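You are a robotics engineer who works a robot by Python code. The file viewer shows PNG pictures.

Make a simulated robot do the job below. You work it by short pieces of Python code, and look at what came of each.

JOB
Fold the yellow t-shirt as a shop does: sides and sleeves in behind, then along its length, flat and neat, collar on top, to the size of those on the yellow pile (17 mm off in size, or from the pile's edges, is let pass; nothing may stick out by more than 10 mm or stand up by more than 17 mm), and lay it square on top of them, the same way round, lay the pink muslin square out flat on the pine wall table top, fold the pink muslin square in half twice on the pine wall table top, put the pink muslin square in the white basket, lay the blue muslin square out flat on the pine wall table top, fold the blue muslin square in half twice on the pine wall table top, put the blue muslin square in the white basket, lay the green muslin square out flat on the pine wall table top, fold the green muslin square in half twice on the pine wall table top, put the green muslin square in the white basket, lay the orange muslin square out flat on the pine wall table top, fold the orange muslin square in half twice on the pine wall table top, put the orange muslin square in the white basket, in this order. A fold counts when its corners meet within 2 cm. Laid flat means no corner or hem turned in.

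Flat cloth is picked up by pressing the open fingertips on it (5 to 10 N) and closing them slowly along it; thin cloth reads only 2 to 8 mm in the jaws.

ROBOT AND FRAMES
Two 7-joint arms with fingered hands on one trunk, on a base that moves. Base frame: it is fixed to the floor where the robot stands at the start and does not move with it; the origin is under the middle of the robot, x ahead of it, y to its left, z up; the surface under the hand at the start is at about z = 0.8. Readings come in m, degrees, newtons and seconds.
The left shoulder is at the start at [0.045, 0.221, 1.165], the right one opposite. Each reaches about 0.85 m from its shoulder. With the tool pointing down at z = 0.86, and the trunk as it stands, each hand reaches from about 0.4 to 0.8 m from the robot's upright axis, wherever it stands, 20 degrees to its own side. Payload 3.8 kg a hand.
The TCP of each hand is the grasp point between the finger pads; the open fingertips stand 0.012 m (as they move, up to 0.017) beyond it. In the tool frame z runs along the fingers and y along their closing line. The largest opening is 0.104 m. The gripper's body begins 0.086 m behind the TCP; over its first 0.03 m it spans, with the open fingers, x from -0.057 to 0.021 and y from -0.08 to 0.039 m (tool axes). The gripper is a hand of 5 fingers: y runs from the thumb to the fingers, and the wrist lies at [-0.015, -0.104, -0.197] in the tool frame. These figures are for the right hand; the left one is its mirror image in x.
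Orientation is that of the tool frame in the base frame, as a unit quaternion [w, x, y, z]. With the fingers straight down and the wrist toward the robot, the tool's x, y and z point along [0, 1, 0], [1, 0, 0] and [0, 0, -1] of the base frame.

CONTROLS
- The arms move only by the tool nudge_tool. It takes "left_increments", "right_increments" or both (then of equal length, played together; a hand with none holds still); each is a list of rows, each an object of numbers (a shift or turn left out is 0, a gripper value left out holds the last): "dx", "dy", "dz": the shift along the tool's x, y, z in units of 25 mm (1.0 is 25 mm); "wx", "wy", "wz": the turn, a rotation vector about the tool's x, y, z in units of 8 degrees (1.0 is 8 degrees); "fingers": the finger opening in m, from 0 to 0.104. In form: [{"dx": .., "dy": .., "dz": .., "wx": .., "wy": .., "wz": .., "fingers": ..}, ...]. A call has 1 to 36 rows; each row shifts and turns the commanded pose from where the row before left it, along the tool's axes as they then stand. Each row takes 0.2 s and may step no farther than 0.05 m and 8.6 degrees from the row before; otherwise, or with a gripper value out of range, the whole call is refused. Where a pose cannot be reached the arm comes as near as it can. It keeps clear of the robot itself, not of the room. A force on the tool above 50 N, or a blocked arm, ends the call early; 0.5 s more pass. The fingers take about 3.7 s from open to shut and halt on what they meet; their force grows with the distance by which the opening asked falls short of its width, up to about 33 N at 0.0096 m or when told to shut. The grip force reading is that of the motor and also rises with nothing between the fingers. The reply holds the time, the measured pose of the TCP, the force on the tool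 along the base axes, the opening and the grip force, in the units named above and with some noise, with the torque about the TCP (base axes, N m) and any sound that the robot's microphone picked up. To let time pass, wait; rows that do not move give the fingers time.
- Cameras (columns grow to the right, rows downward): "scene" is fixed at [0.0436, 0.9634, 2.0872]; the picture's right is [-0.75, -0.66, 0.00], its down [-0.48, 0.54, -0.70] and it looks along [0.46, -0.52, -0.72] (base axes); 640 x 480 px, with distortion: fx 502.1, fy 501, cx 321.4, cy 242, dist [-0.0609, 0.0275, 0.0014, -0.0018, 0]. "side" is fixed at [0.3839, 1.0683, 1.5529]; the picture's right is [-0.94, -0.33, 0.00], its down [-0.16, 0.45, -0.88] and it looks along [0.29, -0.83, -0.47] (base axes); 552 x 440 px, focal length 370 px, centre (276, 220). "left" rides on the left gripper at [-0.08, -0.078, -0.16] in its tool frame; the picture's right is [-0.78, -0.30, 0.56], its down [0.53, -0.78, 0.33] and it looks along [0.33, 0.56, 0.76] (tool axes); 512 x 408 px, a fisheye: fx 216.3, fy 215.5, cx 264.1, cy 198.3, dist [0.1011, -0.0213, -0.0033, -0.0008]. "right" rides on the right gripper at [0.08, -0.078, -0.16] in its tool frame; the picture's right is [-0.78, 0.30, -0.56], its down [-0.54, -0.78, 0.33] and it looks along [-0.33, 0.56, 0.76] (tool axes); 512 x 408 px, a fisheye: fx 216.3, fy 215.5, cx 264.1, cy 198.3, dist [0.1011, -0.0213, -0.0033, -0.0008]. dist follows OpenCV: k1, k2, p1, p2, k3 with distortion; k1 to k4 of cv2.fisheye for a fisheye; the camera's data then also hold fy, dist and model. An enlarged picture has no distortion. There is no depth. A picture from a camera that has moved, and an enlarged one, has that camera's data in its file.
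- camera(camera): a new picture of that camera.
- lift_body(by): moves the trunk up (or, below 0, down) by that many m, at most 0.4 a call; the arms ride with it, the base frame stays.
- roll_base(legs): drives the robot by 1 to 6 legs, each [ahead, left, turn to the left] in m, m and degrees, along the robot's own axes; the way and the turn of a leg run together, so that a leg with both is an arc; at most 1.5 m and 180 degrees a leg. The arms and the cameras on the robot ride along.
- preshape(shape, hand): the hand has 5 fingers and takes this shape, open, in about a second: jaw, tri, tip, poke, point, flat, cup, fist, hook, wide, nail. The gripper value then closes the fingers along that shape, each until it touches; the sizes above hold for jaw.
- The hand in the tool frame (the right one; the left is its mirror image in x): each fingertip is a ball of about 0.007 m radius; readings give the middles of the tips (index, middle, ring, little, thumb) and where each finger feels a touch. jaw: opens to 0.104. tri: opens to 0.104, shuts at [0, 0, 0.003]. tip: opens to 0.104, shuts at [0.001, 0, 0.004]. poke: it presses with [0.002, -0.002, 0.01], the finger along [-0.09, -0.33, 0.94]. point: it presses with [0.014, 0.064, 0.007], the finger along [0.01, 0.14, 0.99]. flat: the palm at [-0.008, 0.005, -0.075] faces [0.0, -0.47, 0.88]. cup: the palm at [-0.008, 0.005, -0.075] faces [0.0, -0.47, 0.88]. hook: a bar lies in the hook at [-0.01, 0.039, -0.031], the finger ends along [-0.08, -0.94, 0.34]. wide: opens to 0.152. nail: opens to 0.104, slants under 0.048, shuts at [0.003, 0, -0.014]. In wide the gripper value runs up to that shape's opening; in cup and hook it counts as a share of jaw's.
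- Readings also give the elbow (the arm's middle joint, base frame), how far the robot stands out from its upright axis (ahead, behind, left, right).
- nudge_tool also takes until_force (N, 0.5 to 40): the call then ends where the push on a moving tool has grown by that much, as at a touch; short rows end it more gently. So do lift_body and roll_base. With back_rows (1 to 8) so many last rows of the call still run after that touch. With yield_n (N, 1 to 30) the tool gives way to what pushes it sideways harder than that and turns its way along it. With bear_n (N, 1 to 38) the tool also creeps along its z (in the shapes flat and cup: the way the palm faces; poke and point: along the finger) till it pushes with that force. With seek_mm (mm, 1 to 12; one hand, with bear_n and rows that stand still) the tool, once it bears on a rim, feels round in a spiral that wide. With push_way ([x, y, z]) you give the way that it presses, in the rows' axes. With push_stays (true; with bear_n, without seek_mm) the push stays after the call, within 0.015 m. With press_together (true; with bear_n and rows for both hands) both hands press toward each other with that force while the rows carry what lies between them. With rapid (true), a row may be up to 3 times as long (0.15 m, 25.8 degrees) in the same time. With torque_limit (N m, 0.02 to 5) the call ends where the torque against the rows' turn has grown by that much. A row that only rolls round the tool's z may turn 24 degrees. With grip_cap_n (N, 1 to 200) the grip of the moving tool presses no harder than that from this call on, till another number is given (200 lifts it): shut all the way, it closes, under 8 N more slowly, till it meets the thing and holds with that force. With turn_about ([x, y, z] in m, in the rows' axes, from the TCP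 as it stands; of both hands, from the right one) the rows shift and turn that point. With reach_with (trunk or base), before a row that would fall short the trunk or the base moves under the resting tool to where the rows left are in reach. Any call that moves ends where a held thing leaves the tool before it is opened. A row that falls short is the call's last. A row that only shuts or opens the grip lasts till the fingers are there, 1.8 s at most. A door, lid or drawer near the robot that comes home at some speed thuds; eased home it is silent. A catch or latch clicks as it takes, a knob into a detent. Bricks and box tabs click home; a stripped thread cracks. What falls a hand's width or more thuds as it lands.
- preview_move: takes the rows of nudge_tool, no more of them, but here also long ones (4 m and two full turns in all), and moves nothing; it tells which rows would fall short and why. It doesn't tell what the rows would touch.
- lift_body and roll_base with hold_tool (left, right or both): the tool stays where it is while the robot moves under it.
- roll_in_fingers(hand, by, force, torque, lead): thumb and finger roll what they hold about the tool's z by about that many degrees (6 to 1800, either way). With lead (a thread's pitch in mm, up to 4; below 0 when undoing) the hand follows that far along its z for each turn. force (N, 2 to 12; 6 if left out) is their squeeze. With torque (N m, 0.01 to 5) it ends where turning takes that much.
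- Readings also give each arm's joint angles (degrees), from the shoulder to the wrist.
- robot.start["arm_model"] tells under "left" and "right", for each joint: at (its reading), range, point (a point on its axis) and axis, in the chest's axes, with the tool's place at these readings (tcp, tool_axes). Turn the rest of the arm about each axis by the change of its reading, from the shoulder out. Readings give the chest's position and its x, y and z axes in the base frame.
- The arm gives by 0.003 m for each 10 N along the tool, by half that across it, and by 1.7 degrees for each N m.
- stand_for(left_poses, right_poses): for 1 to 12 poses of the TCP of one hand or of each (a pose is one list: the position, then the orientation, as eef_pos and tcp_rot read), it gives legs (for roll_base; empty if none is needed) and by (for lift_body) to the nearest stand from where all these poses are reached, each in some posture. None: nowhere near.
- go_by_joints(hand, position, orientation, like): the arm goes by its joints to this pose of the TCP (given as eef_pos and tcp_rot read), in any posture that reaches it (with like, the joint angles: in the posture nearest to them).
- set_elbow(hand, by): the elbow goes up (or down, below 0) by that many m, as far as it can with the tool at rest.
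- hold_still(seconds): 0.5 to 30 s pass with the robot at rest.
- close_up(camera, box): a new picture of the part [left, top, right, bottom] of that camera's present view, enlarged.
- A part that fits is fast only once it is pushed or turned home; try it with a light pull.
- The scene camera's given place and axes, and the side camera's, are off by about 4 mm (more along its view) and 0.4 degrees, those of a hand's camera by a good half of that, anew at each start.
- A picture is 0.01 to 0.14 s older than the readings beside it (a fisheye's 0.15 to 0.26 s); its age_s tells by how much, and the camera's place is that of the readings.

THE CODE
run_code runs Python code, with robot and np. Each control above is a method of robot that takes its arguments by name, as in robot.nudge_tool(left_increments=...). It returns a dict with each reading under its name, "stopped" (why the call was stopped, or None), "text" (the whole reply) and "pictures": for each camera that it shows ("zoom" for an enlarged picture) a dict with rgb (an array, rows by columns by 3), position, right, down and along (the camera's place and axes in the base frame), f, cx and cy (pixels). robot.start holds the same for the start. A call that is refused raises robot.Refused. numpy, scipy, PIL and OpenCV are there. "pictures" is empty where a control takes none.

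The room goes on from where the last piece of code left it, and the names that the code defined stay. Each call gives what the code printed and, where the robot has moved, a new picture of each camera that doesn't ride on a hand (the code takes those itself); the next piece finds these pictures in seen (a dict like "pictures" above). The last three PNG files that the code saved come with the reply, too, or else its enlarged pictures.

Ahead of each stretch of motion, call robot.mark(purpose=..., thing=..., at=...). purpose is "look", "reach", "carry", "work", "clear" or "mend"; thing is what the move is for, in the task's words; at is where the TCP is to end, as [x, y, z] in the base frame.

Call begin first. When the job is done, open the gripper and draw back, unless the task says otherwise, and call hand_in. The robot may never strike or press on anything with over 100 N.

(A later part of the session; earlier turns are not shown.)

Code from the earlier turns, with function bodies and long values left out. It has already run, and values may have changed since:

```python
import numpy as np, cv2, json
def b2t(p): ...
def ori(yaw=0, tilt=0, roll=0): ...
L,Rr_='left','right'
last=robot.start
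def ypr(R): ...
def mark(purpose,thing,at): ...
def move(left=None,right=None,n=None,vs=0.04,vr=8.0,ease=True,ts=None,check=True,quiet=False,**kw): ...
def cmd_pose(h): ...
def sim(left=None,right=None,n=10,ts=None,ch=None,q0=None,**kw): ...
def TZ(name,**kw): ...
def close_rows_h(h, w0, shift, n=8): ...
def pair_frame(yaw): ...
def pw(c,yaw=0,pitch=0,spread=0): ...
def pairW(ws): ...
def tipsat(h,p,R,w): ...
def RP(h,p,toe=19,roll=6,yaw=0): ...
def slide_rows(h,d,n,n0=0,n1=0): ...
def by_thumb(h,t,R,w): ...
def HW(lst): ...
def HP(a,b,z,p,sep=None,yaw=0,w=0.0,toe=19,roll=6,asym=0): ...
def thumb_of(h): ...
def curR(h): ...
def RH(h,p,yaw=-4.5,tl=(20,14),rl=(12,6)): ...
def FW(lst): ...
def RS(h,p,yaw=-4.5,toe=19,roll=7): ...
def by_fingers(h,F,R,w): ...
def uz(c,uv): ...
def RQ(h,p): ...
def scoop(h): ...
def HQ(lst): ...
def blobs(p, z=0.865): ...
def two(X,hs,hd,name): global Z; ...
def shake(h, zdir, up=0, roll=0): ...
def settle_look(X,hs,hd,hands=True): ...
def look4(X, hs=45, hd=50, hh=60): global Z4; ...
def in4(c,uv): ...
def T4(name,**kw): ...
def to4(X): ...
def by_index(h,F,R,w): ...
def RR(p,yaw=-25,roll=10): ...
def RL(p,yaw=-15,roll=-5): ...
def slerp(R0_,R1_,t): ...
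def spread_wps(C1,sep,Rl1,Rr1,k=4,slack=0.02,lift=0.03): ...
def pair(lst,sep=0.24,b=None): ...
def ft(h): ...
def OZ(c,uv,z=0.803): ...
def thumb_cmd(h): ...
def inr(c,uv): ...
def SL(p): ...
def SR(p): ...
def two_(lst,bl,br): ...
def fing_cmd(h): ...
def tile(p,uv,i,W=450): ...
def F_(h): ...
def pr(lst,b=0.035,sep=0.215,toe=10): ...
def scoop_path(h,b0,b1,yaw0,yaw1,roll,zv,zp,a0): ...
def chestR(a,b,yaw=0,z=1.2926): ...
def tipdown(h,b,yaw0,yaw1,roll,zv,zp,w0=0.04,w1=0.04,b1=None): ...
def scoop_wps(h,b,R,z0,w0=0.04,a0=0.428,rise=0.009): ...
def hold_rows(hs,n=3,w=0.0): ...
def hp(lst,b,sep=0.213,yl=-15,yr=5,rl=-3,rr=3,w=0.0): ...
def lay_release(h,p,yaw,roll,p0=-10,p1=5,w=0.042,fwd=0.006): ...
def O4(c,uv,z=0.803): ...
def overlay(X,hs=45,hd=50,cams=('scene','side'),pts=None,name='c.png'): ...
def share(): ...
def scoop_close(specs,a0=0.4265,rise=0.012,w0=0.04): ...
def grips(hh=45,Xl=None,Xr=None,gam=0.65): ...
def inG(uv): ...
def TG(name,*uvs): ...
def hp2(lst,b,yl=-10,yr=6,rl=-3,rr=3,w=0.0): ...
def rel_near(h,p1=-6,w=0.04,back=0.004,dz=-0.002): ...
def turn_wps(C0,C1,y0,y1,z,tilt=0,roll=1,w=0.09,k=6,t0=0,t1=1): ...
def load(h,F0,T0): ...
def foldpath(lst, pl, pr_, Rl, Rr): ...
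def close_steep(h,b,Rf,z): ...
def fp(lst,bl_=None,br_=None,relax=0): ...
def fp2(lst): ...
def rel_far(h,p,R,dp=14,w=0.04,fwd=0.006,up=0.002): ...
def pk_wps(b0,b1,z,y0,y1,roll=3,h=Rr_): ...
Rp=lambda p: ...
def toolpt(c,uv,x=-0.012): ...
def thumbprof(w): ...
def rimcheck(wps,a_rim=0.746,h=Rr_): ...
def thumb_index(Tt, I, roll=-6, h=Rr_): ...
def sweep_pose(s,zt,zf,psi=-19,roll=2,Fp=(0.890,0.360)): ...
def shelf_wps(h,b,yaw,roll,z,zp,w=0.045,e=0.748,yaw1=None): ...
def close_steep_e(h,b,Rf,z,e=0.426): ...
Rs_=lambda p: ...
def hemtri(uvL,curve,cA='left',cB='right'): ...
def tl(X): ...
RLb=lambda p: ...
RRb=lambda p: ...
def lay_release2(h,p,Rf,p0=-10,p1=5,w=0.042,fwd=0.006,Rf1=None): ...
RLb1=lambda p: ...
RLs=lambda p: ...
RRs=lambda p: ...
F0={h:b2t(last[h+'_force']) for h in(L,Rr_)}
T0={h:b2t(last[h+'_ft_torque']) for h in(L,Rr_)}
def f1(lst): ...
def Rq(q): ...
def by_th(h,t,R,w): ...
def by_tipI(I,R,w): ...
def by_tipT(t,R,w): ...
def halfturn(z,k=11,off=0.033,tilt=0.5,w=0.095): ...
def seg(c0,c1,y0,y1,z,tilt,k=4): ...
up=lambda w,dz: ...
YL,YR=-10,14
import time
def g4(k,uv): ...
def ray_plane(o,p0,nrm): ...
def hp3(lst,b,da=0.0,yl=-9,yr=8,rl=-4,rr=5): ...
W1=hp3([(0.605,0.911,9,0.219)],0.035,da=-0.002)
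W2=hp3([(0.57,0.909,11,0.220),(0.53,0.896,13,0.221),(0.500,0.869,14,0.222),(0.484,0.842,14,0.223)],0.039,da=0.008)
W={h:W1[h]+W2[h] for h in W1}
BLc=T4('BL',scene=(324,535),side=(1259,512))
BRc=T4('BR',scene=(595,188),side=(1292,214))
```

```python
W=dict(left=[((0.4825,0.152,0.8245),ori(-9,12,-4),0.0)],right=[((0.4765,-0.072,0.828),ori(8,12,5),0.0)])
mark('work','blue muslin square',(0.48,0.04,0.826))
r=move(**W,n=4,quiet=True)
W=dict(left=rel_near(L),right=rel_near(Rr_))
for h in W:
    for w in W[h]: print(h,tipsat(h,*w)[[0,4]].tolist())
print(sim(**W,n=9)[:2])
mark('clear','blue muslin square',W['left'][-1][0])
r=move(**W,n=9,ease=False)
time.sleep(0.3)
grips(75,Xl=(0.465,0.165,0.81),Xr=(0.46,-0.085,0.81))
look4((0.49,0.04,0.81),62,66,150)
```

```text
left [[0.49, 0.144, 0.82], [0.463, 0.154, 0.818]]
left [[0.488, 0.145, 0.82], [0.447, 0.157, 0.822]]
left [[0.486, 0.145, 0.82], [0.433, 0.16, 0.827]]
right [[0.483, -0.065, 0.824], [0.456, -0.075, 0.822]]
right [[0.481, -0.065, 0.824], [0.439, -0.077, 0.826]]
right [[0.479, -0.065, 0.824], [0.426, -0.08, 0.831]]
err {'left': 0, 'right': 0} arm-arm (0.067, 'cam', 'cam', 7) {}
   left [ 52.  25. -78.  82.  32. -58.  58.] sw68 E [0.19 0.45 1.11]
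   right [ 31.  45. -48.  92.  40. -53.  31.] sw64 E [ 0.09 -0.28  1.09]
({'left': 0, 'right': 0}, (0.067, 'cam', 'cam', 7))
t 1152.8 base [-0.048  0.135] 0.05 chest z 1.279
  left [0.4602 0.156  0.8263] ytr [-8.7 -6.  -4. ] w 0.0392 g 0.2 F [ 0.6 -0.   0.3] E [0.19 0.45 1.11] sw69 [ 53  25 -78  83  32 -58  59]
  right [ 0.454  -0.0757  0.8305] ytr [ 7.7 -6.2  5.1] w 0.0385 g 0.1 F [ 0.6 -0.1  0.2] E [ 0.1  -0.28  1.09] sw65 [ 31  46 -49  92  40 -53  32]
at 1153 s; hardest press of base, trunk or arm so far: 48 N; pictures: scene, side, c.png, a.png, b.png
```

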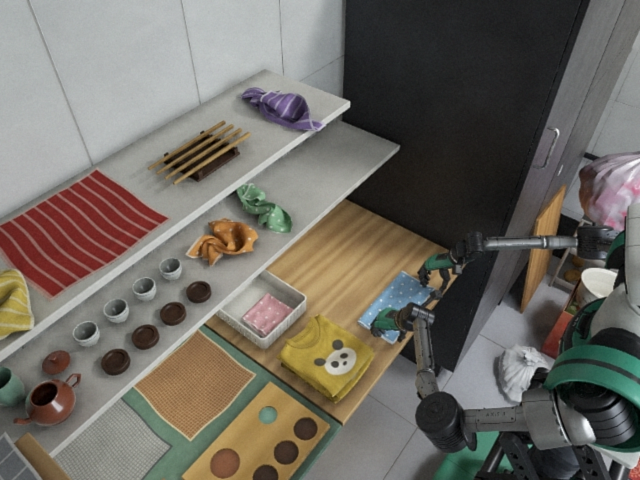

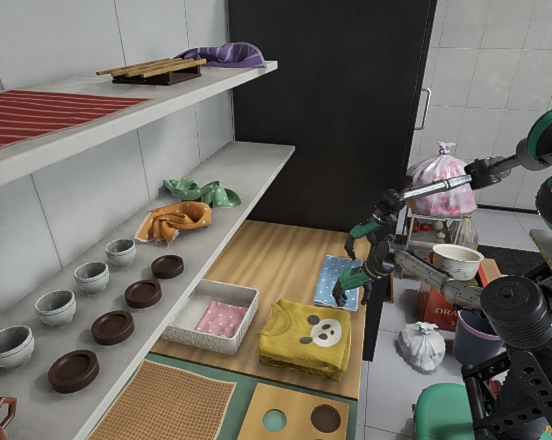

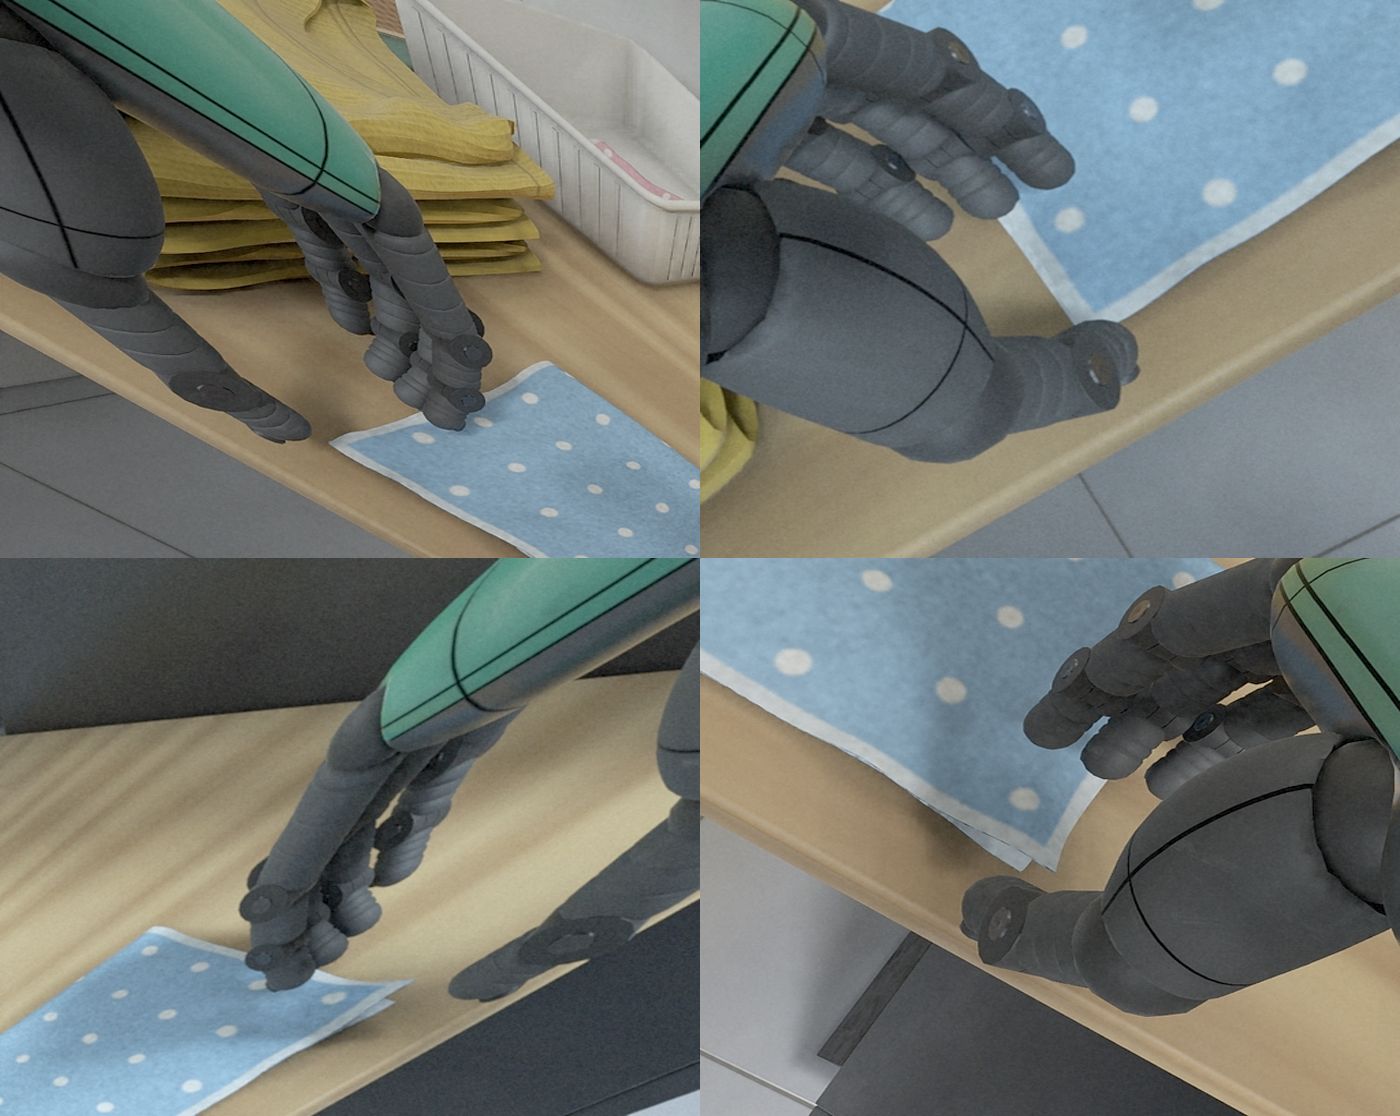

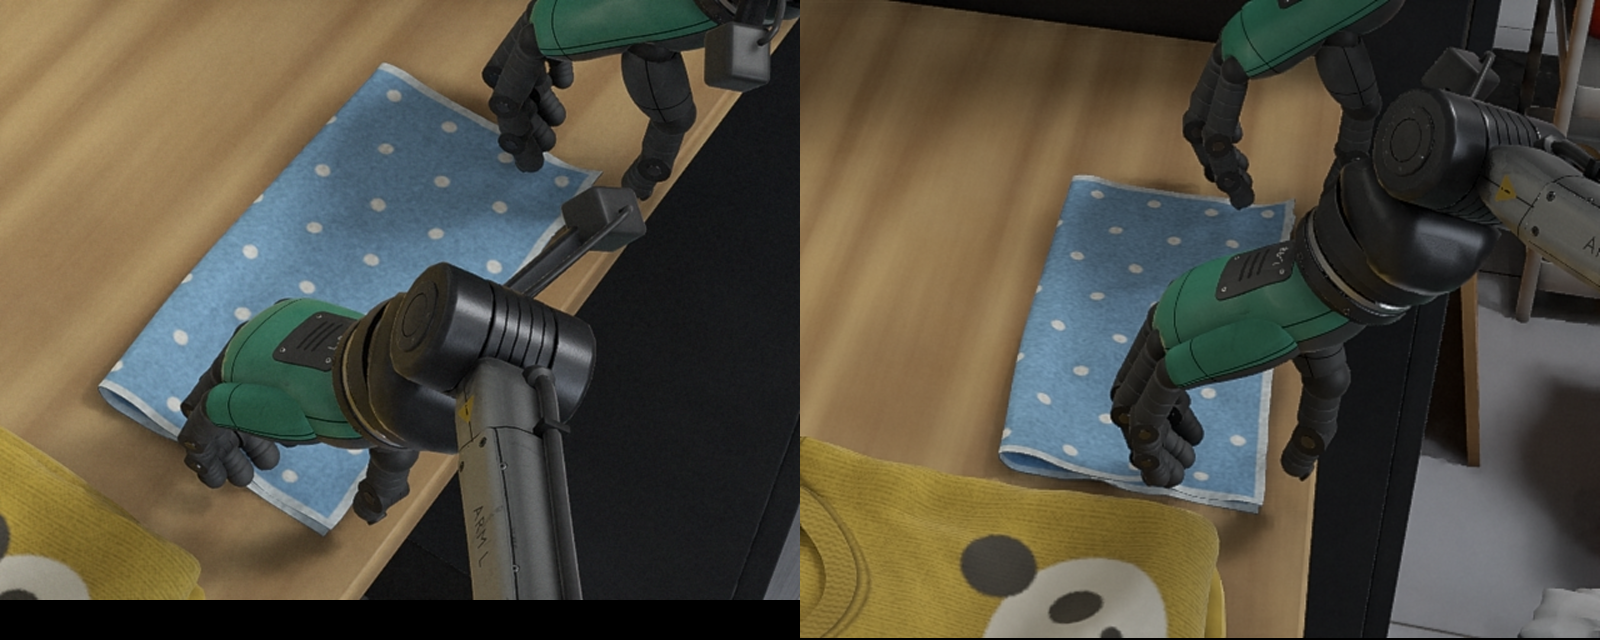

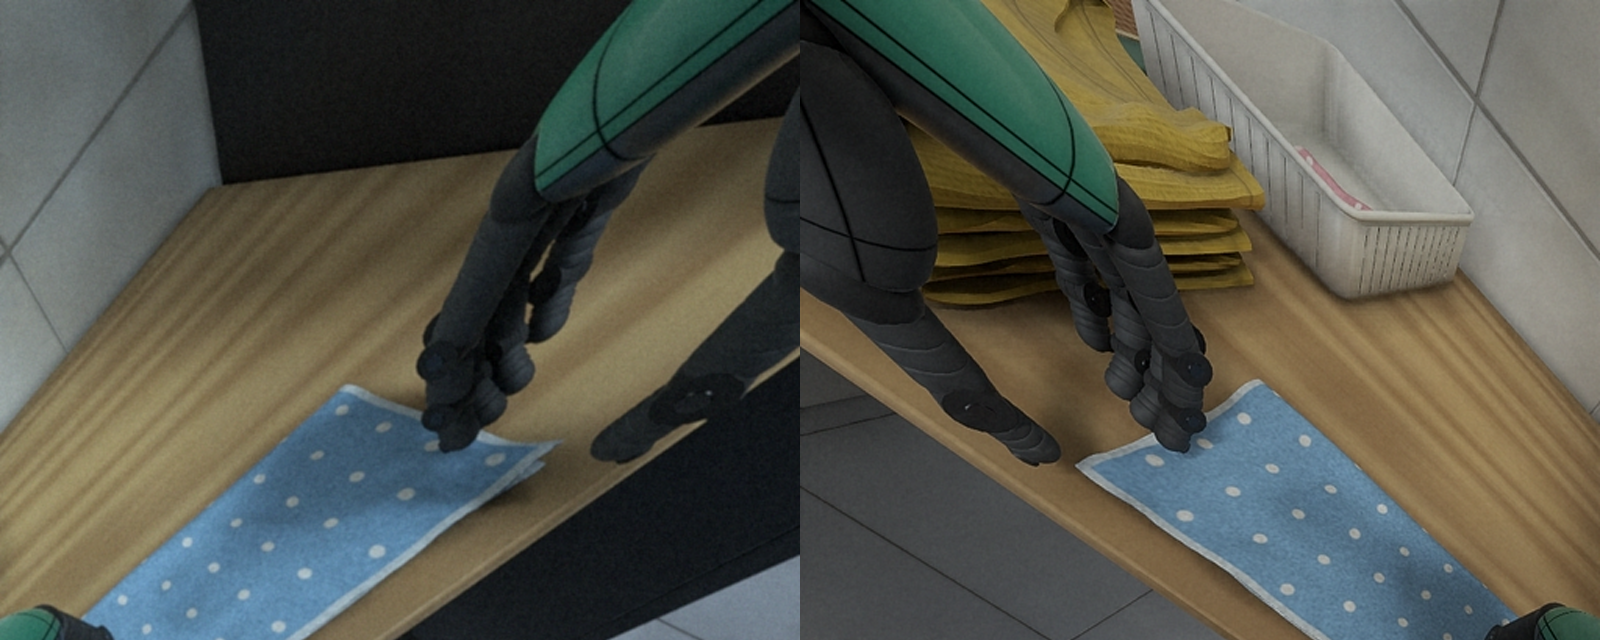

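```python
C0=(0.5145,0.0425)
Wl=[((0.455,0.165,0.865),ori(-10,0,-4),0.045),((0.42,0.20,0.885),ori(-18,15,-3),0.055),((0.40,0.225,0.89),ori(-25,28,-2),0.06)]
Wr=[((0.462,-0.06,0.862),ori(18,-4,4),0.05),((0.495,0.0,0.86),ori(48,0,2),0.075),((C0[0],C0[1],0.825),ori(70,1,1),0.09)]
s1=sim(left=Wl,right=Wr,n=14); print(s1[:2]); print({k:v for k,v in s1[2].items() if v[0]<0.07})
Wt=[((C0[0],C0[1],0.809),ori(70,1,1),0.09)]+turn_wps(C0,(0.568,0.06),70,-20,0.809,tilt=1)
s2=sim(right=Wt,n=20,q0=s1[3]); print(s2[:2]); print({k:v for k,v in s2[2].items() if v[0]<0.07})
```

```text
err {'left': 0, 'right': 0} arm-arm (0.069, 'cam', 'cam', 0) {}
   left [ 33.  56. -73. 116. -22. -34.  84.] sw76 E [0.07 0.58 1.12]
   right [ 51.  20. -55.  51.  84. -56. -61.] sw56 E [ 0.19 -0.17  1.1 ]
({'left': 0, 'right': 0}, (0.069, 'cam', 'cam', 0))
{('left', 'table'): (0.062, 'knuck', 0), ('left', 'pile'): (0.038, 'knuck', 0), ('right', 'table'): (0.05, 'knuck', 13)}
err {'right': 0} arm-arm (0.092, 'knuck', 'cam', 17) {}
   right [ 48.   6. -57.  51.   5. -61.  69.] sw46 E [ 0.19 -0.09  1.09]
({'right': 0}, (0.092, 'knuck', 'cam', 17))
{('left', 'pile'): (0.057, 'knuck', 0), ('right', 'table'): (0.034, 'knuck', 0)}
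at 1153 s; hardest press of base, trunk or arm so far: 48 N; pictures: none, as the robot has not moved
```

```python
mark('reach','blue muslin square',(C0[0],C0[1],0.812))
r=move(left=Wl,right=Wr,n=14,quiet=True)
F0[Rr_]=b2t(last['right_force']); T0[Rr_]=b2t(last['right_ft_torque'])
r=move(right=[((C0[0],C0[1],0.8105),ori(70,1,1),0.09)],n=4)
load(Rr_,F0[Rr_],T0[Rr_])
look4((0.515,0.04,0.81),62,66,150)
```

```text
t 1157.3 base [-0.048  0.135] 0.05 chest z 1.278
  left [0.4001 0.2252 0.8908] ytr [-25.1  28.   -2.1] w 0.0577 g 0.1 F [0.  0.  0.6] E [0.07 0.58 1.12] sw76 [ 33  57 -73 116 -22 -34  83]
  right [0.5144 0.042  0.8112] ytr [69.9  1.   1.1] w 0.0889 g 0.0 F [ 0.4 -0.1  4. ] E [ 0.19 -0.16  1.1 ] sw54 [ 50  18 -53  48  82 -56 -63]
right Fz 3.5 load at tool x,y [-0.007 -0.037]
at 1157 s; hardest press of base, trunk or arm so far: 48 N; pictures: scene, side, a.png, b.png
```

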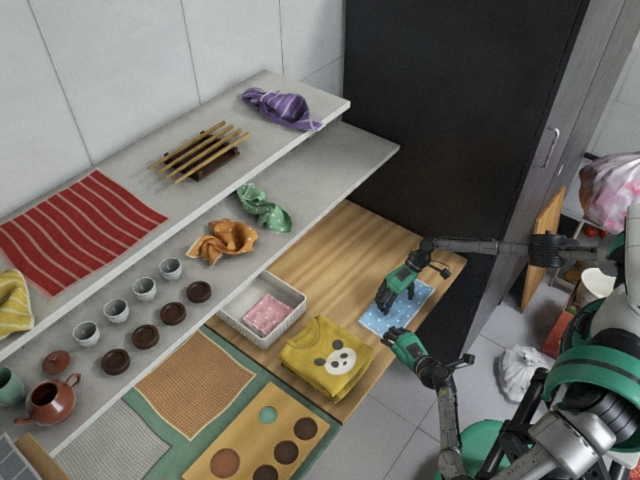

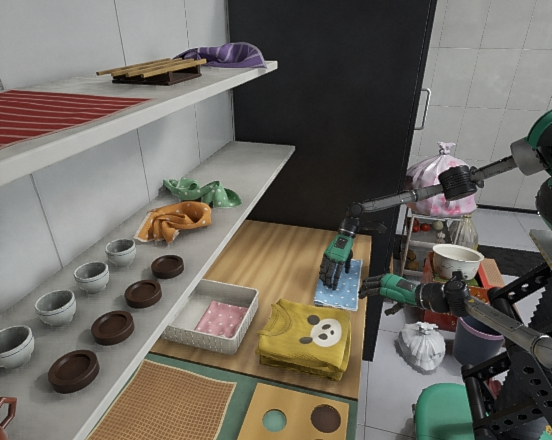

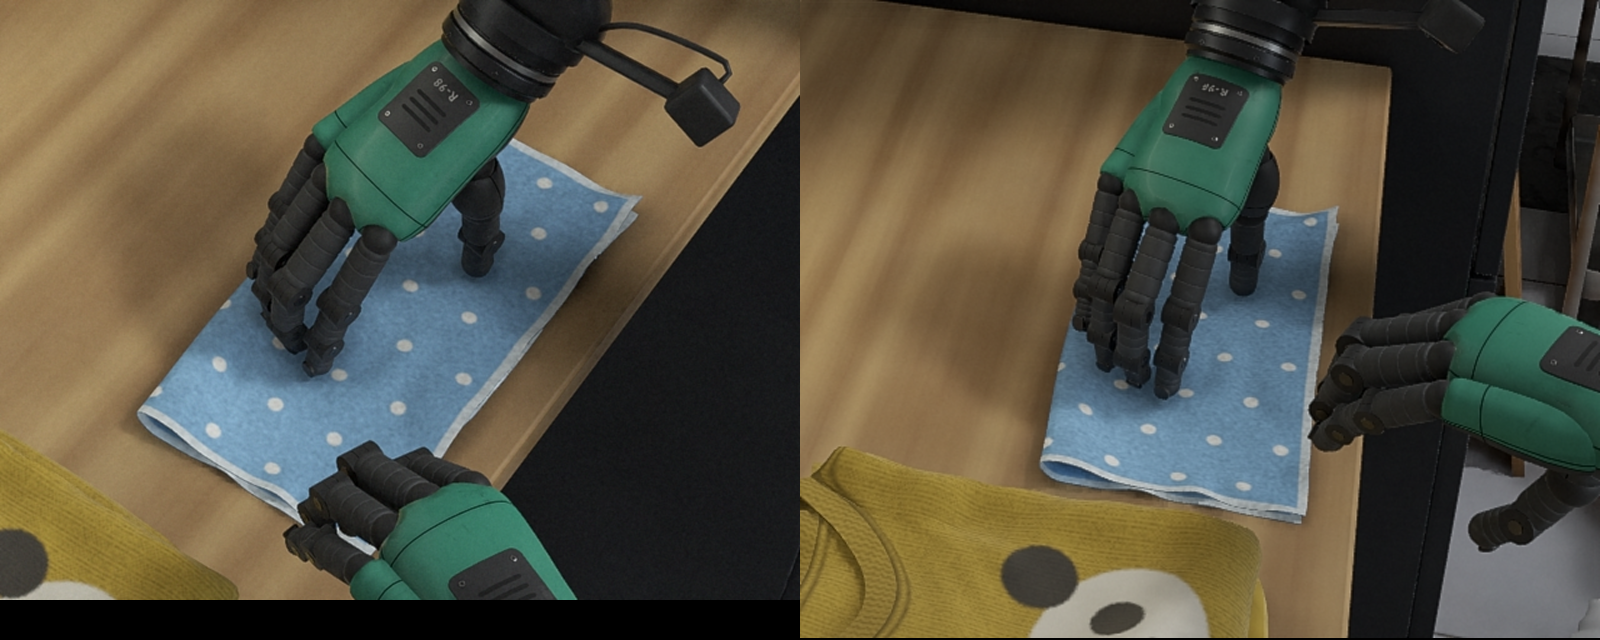

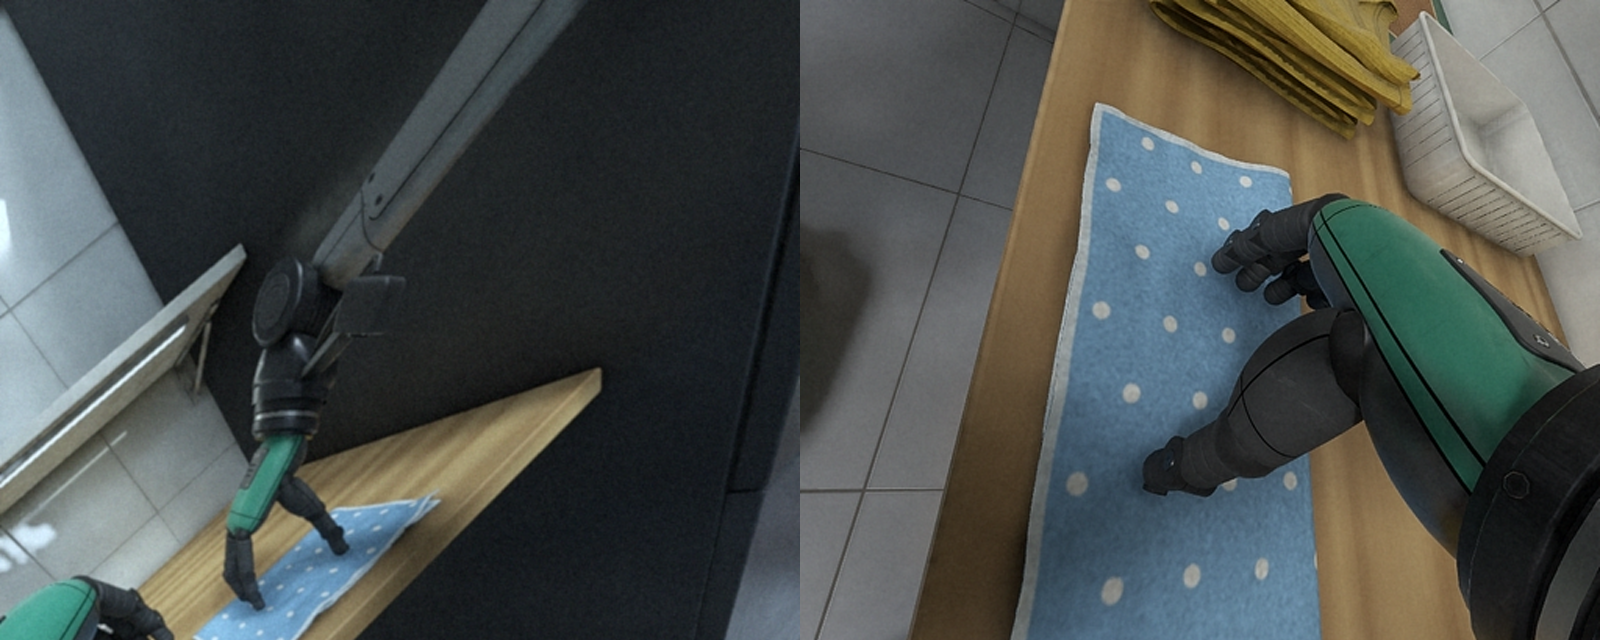

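```python
r=move(right=[((C0[0],C0[1],0.8093),ori(70,0,1),0.09)],n=2)
load(Rr_,F0[Rr_],T0[Rr_])
```

```text
t 1158.1 base [-0.048  0.135] 0.05 chest z 1.278
  left [0.4002 0.2251 0.8906] ytr [-25.1  27.9  -2. ] w 0.0577 g 0.0 F [0.  0.  0.5] E [0.07 0.58 1.12] sw76 [ 33  57 -73 116 -22 -34  83]
  right [0.5149 0.042  0.8115] ytr [70.4  0.3  0.9] w 0.0889 g 0.1 F [ 0.3 -0.5  2.1] E [ 0.19 -0.16  1.1 ] sw54 [ 50  18 -53  48  82 -56 -63]
right Fz 1.6 load at tool x,y [-0.025  0.052]
at 1158 s; hardest press of base, trunk or arm so far: 48 N; pictures: scene, side
```

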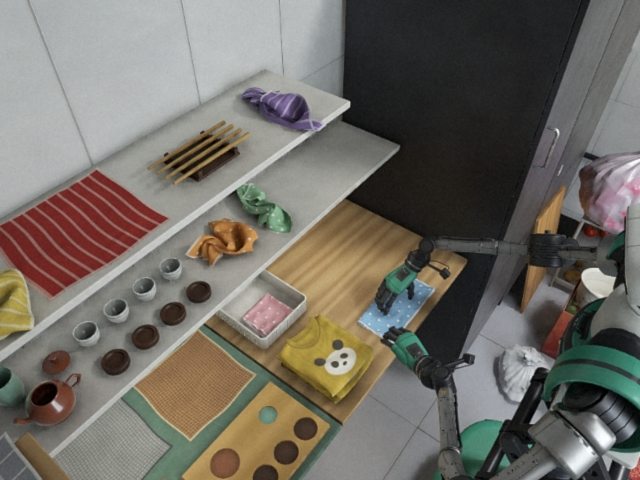

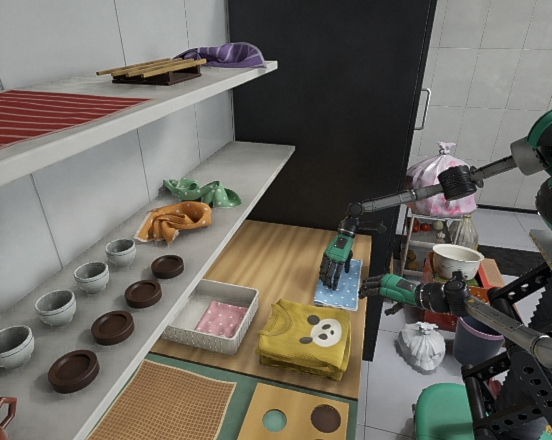

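```python
print(cmd_pose(Rr_)[0],ypr(cmd_pose(Rr_)[1]))
r=move(right=[((C0[0],C0[1],0.808),ori(70,0.7,1),0.09)],n=2)
load(Rr_,F0[Rr_],T0[Rr_])
```

```text
[0.5149 0.042  0.8115] [70.3649  0.3477  0.8561]
t 1159.0 base [-0.048  0.135] 0.05 chest z 1.278
  left [0.3994 0.2246 0.891 ] ytr [-25.2  28.   -2.1] w 0.0577 g 0.1 F [-0.4 -0.3  0.7] E [0.07 0.58 1.12] sw76 [ 33  56 -73 116 -22 -34  83]
  right [0.5147 0.0432 0.8109] ytr [69.9  0.6  0.8] w 0.0886 g 0.1 F [-0.4 -0.8  8.4] E [ 0.19 -0.16  1.1 ] sw54 [ 50  18 -53  48  82 -56 -63]
right Fz 7.9 load at tool x,y [-0.007 -0.002]
at 1159 s; hardest press of base, trunk or arm so far: 48 N; pictures: scene, side
```

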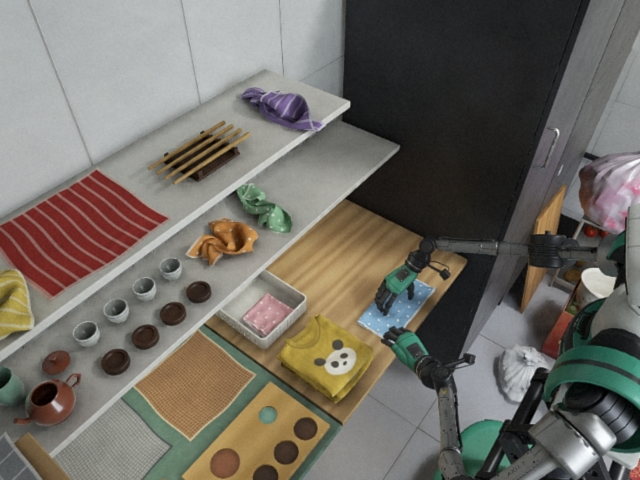

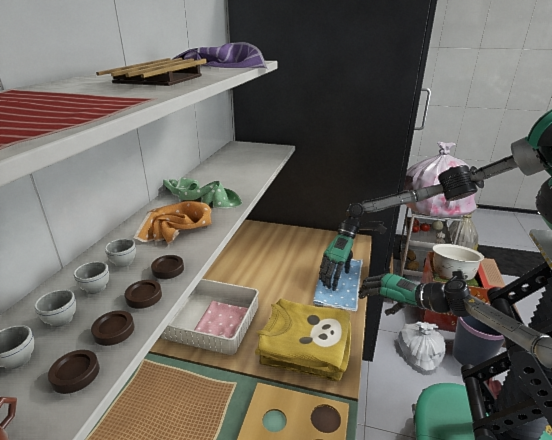

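```python
zc=cmd_pose(Rr_)[0][2]; print(zc)
C1=(0.568,0.06)
mark('work','blue muslin square',(C1[0],C1[1],0.81))
r=move(right=turn_wps(C0,C1,70,-20,zc,tilt=0.7,k=4,t0=0,t1=0.5),n=11)
load(Rr_,F0[Rr_],T0[Rr_])
look4((0.56,0.05,0.81),62,66,150)
```

```text
0.80628
t 1161.8 base [-0.048  0.135] 0.05 chest z 1.278
  left [0.3994 0.2245 0.8911] ytr [-25.2  28.   -2.1] w 0.0577 g 0.1 F [-0.2  0.   0.8] E [0.07 0.58 1.12] sw76 [ 33  56 -73 116 -22 -34  83]
  right [0.567  0.0604 0.8122] ytr [25.2  0.8  0.9] w 0.0864 g 2.0 F [-0.2 -0.4  8.5] E [ 0.19 -0.14  1.1 ] sw56 [ 50  16 -59  53  45 -40   8]
right Fz 8.0 load at tool x,y [-0.004 -0.004]
at 1162 s; hardest press of base, trunk or arm so far: 48 N; pictures: scene, side, a.png, b.png
```

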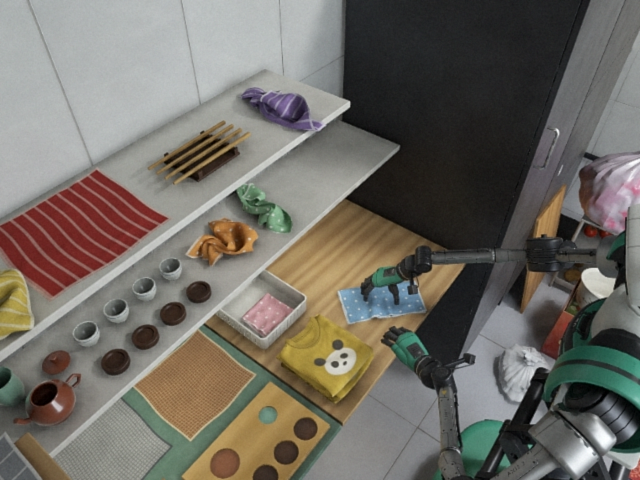

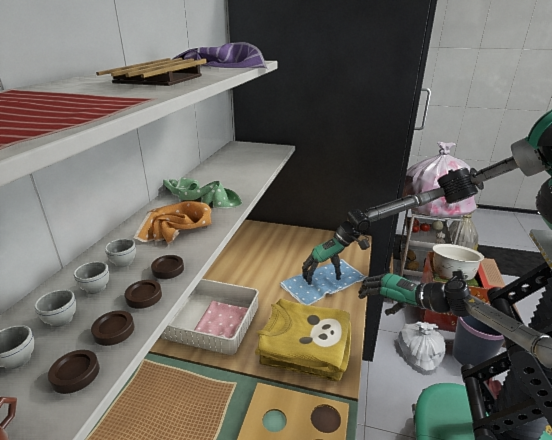

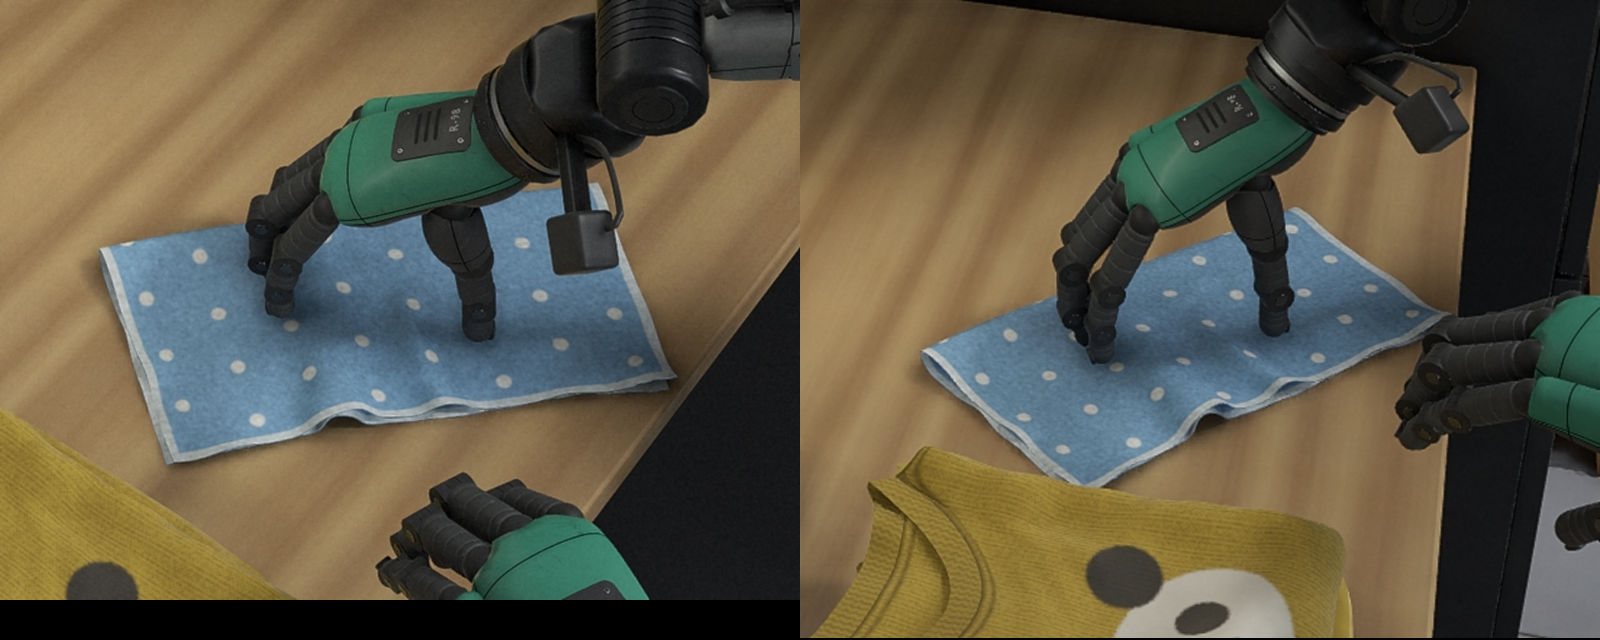

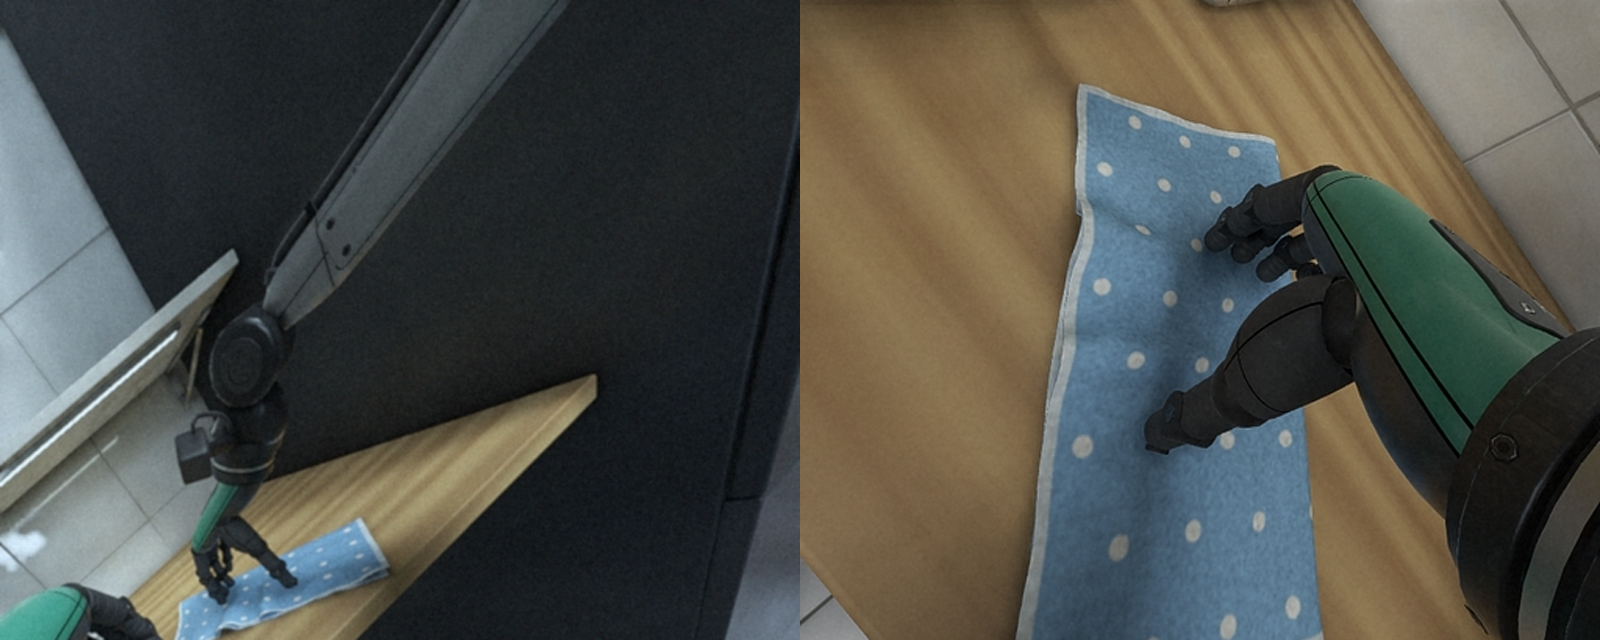

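```python
q=[O4('scene',uv,0.805) for uv in ((100,248),(170,463),(670,385),(598,183))]
print('angle',np.degrees(np.arctan2(*(q[0]-q[3])[[1,0]])),np.degrees(np.arctan2(*(q[1]-q[2])[[1,0]])),np.mean(q,0))
zc=cmd_pose(Rr_)[0][2]; print(zc)
```

```text
scene (100, 248) [0.7018 0.1104 0.805 ]
scene (170, 463) [0.5973 0.1963 0.805 ]
scene (670, 385) [0.4293 0.0091 0.805 ]
scene (598, 183) [ 0.5223 -0.0818  0.805 ]
angle 46.96082992207264 48.09250224911669 [0.5627 0.0585 0.805 ]
0.807525
at 1162 s; hardest press of base, trunk or arm so far: 48 N; pictures: none, as the robot has not moved
```

```python
Wt=[((0.568+0.001*t,0.06,zc),ori(25.2+(-22.5-25.2)*t,0.7,1),0.092) for t in (0.25,0.5,0.75,1)]
r=move(right=Wt,n=11)
load(Rr_,F0[Rr_],T0[Rr_])
look4((0.56,0.05,0.81),62,66,150)
```

```text
t 1164.4 base [-0.048  0.135] 0.05 chest z 1.278
  left [0.3997 0.2245 0.8911] ytr [-25.2  28.   -2.1] w 0.0577 g 0.0 F [-0.2 -0.1  0.8] E [0.07 0.58 1.12] sw76 [ 33  56 -73 116 -22 -34  83]
  right [0.5694 0.0603 0.812 ] ytr [-22.3   0.7   0.8] w 0.0854 g 1.2 F [ 1.5 -0.1  8.3] E [ 0.2  -0.09  1.09] sw46 [ 48   5 -56  49   5 -62  70]
right Fz 7.8 load at tool x,y [-0.003  0.017]
at 1164 s; hardest press of base, trunk or arm so far: 48 N; pictures: scene, side, a.png, b.png
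```

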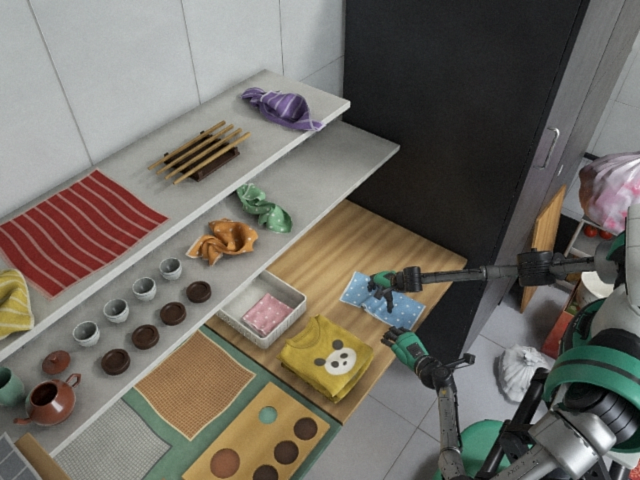

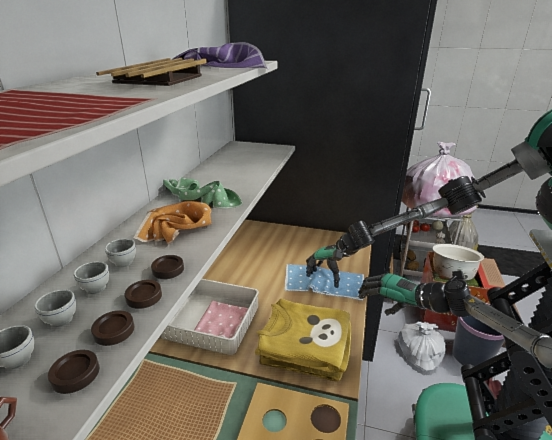

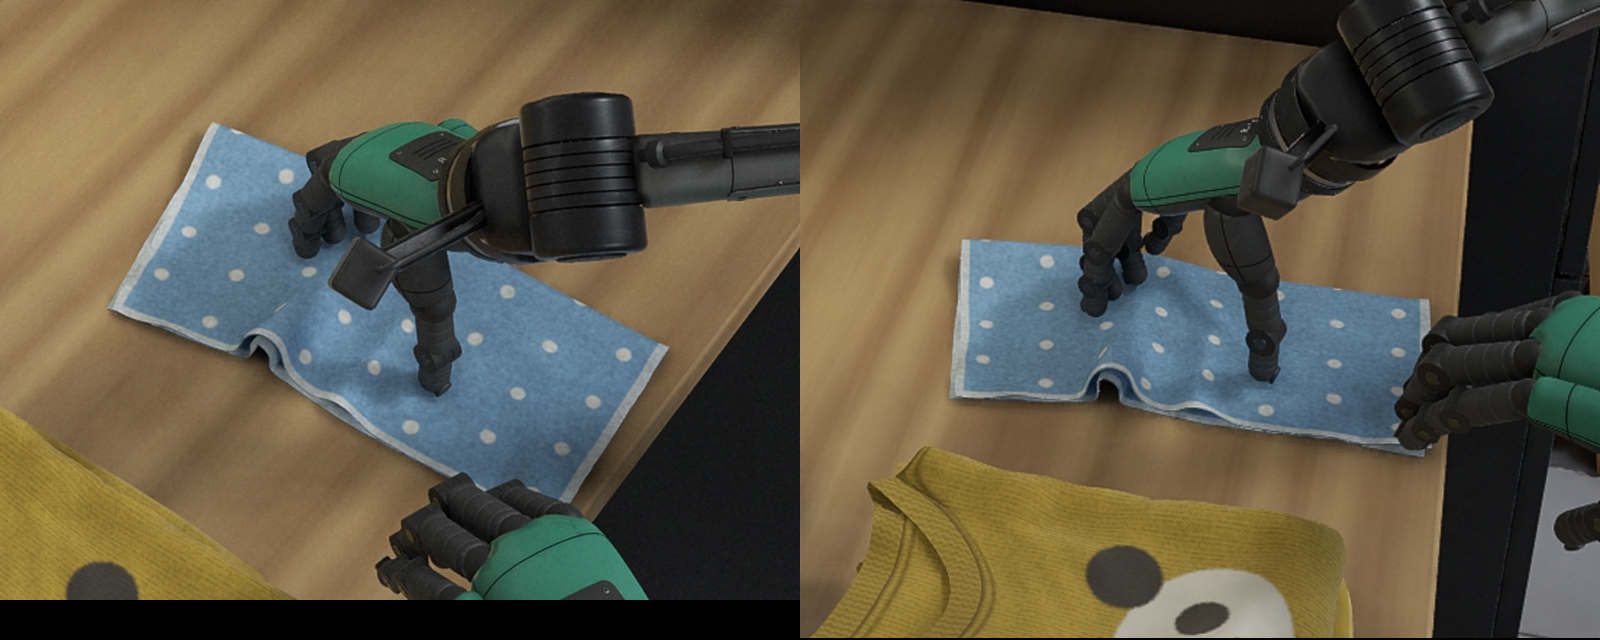

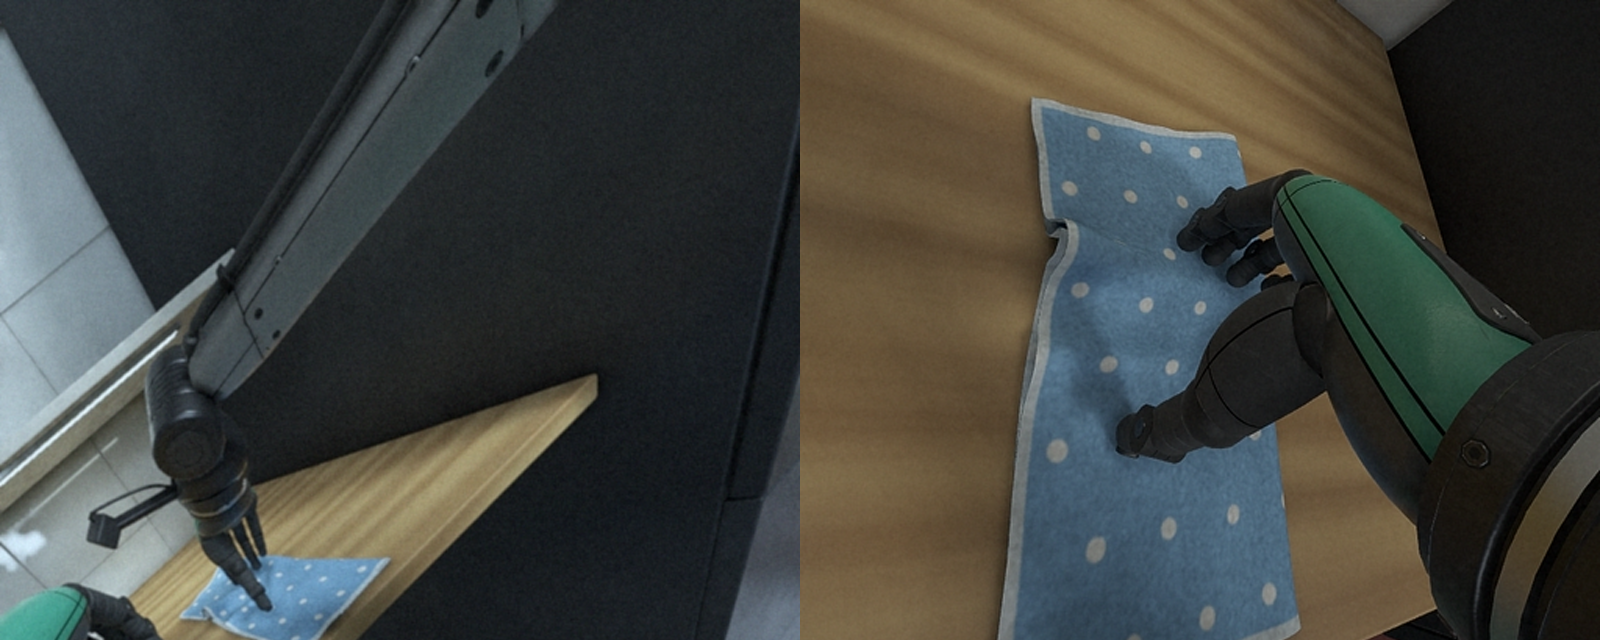

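```python
FR_=T4('far fold',scene=(214,123),side=(963,239))
FL_=T4('far open',scene=(108,310),side=(950,398))
NR_=T4('near fold',scene=(668,348),side=(1428,299))
NL_=O4('side',(1424,457),0.803); O4('side',(1430,447),0.81); O4('scene',(568,503),0.805)
O4('scene',(455,475),0.805); O4('scene',(585,306),0.805)
print(YL,YR)
```

```text
far fold [0.7009 0.0107 0.8117] [array([-0.1, -0.1]), array([0.3, 0.2])]
far open [0.677  0.1377 0.8018] [array([-0.2, -0.4]), array([0.5, 0.3])]
near fold [ 0.4419 -0.0116  0.8035] [array([-0.2, -0.4]), array([0.4, 0.3])]
side (1424, 457) [0.4365 0.1219 0.803 ]
side (1430, 447) [0.4343 0.122  0.81  ]
scene (568, 503) [0.4339 0.0996 0.805 ]
scene (455, 475) [0.485  0.1187 0.805 ]
scene (585, 306) [ 0.4871 -0.0079  0.805 ]
-10 14
at 1164 s; hardest press of base, trunk or arm so far: 48 N; pictures: none, as the robot has not moved
```

```python
YL,YR=-27,15
print(ypr(RLs(44)),ypr(RRs(44)))
bL,bR=0.094,0.016; aL,aR=0.465,0.469
Wr=[((0.565,0.058,0.835),ori(-20,2,1),0.088),by_fingers(Rr_,(0.53,0.03,0.875),ori(0,22,2),0.075),by_fingers(Rr_,(aR,bR,0.872),RRs(43),0.066),by_fingers(Rr_,(aR,bR,0.816),RRs(43),0.066)]
Wl=[((0.40,0.222,0.891),ori(-25,28,-2),0.06),((0.41,0.18,0.88),ori(-26,35,-2),0.065),by_fingers(L,(aL,bL+0.01,0.868),RLs(42),0.068),by_fingers(L,(aL,bL,0.812),RLs(42),0.068)]
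print(tipsat(L,*Wl[-1]),tipsat(Rr_,*Wr[-1]))
s1=sim(left=Wl,right=Wr,n=16); print({k:v for k,v in s1[2].items() if v[0]<0.07})
Wl2=[by_fingers(L,(aL,bL,0.8045),RLs(42),0.068),by_fingers(L,(0.447,bL,0.8045),RLs(52),0.047),by_fingers(L,(0.433,bL,0.8045),RLs(58),0.03)]
Wr2=[by_fingers(Rr_,(aR,bR,0.8085),RRs(43),0.066),by_fingers(Rr_,(0.447,bR,0.8085),RRs(52),0.047),by_fingers(Rr_,(0.433,bR,0.8085),RRs(58),0.03)]
s2=sim(left=Wl2,right=Wr2,n=10,q0=s1[3]); print({k:v for k,v in s2[2].items() if v[0]<0.07})
```

```text
[-27.  44.  -2.] [15. 44.  3.]
[[0.462 0.089 0.812]
 [0.47  0.104 0.812]
 [0.476 0.12  0.815]
 [0.473 0.139 0.825]
 [0.408 0.121 0.758]] [[ 0.467  0.022  0.816]
 [ 0.472  0.005  0.815]
 [ 0.474 -0.012  0.818]
 [ 0.468 -0.03   0.828]
 [ 0.41   0.003  0.762]]
err {'left': 0, 'right': 0.0001} arm-arm (0.024, 'cam', 'cam', 15) {}
   left [ 22.  24. -68.  77. -82. -29. 122.] sw49 E [0.08 0.45 1.02]
   right [ 13.  38. -59.  86. -84. -33. 130.] sw62 E [ 0.03 -0.25  1.04]
{('left', 'table'): (0.015, 'knuck', 15), ('left', 'pile'): (0.054, 'knuck', 2), ('right', 'table'): (0.018, 'knuck', 15)}
err {'left': 0, 'right': 0} arm-arm (0.017, 'cam', 'cam', 9) {}
   left [  24.   19.  -78.   64. -106.  -50.  149.] sw54 E [0.08 0.42 1.01]
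   right [  13.   34.  -65.   75. -106.  -53.  150.] sw64 E [ 0.03 -0.23  1.03]
{('left', 'table'): (0.007, 'knuck', 1), ('left', 'body'): (0.056, 'fore', 9), ('right', 'table'): (0.01, 'knuck', 2)}
at 1164 s; hardest press of base, trunk or arm so far: 48 N; pictures: none, as the robot has not moved
```

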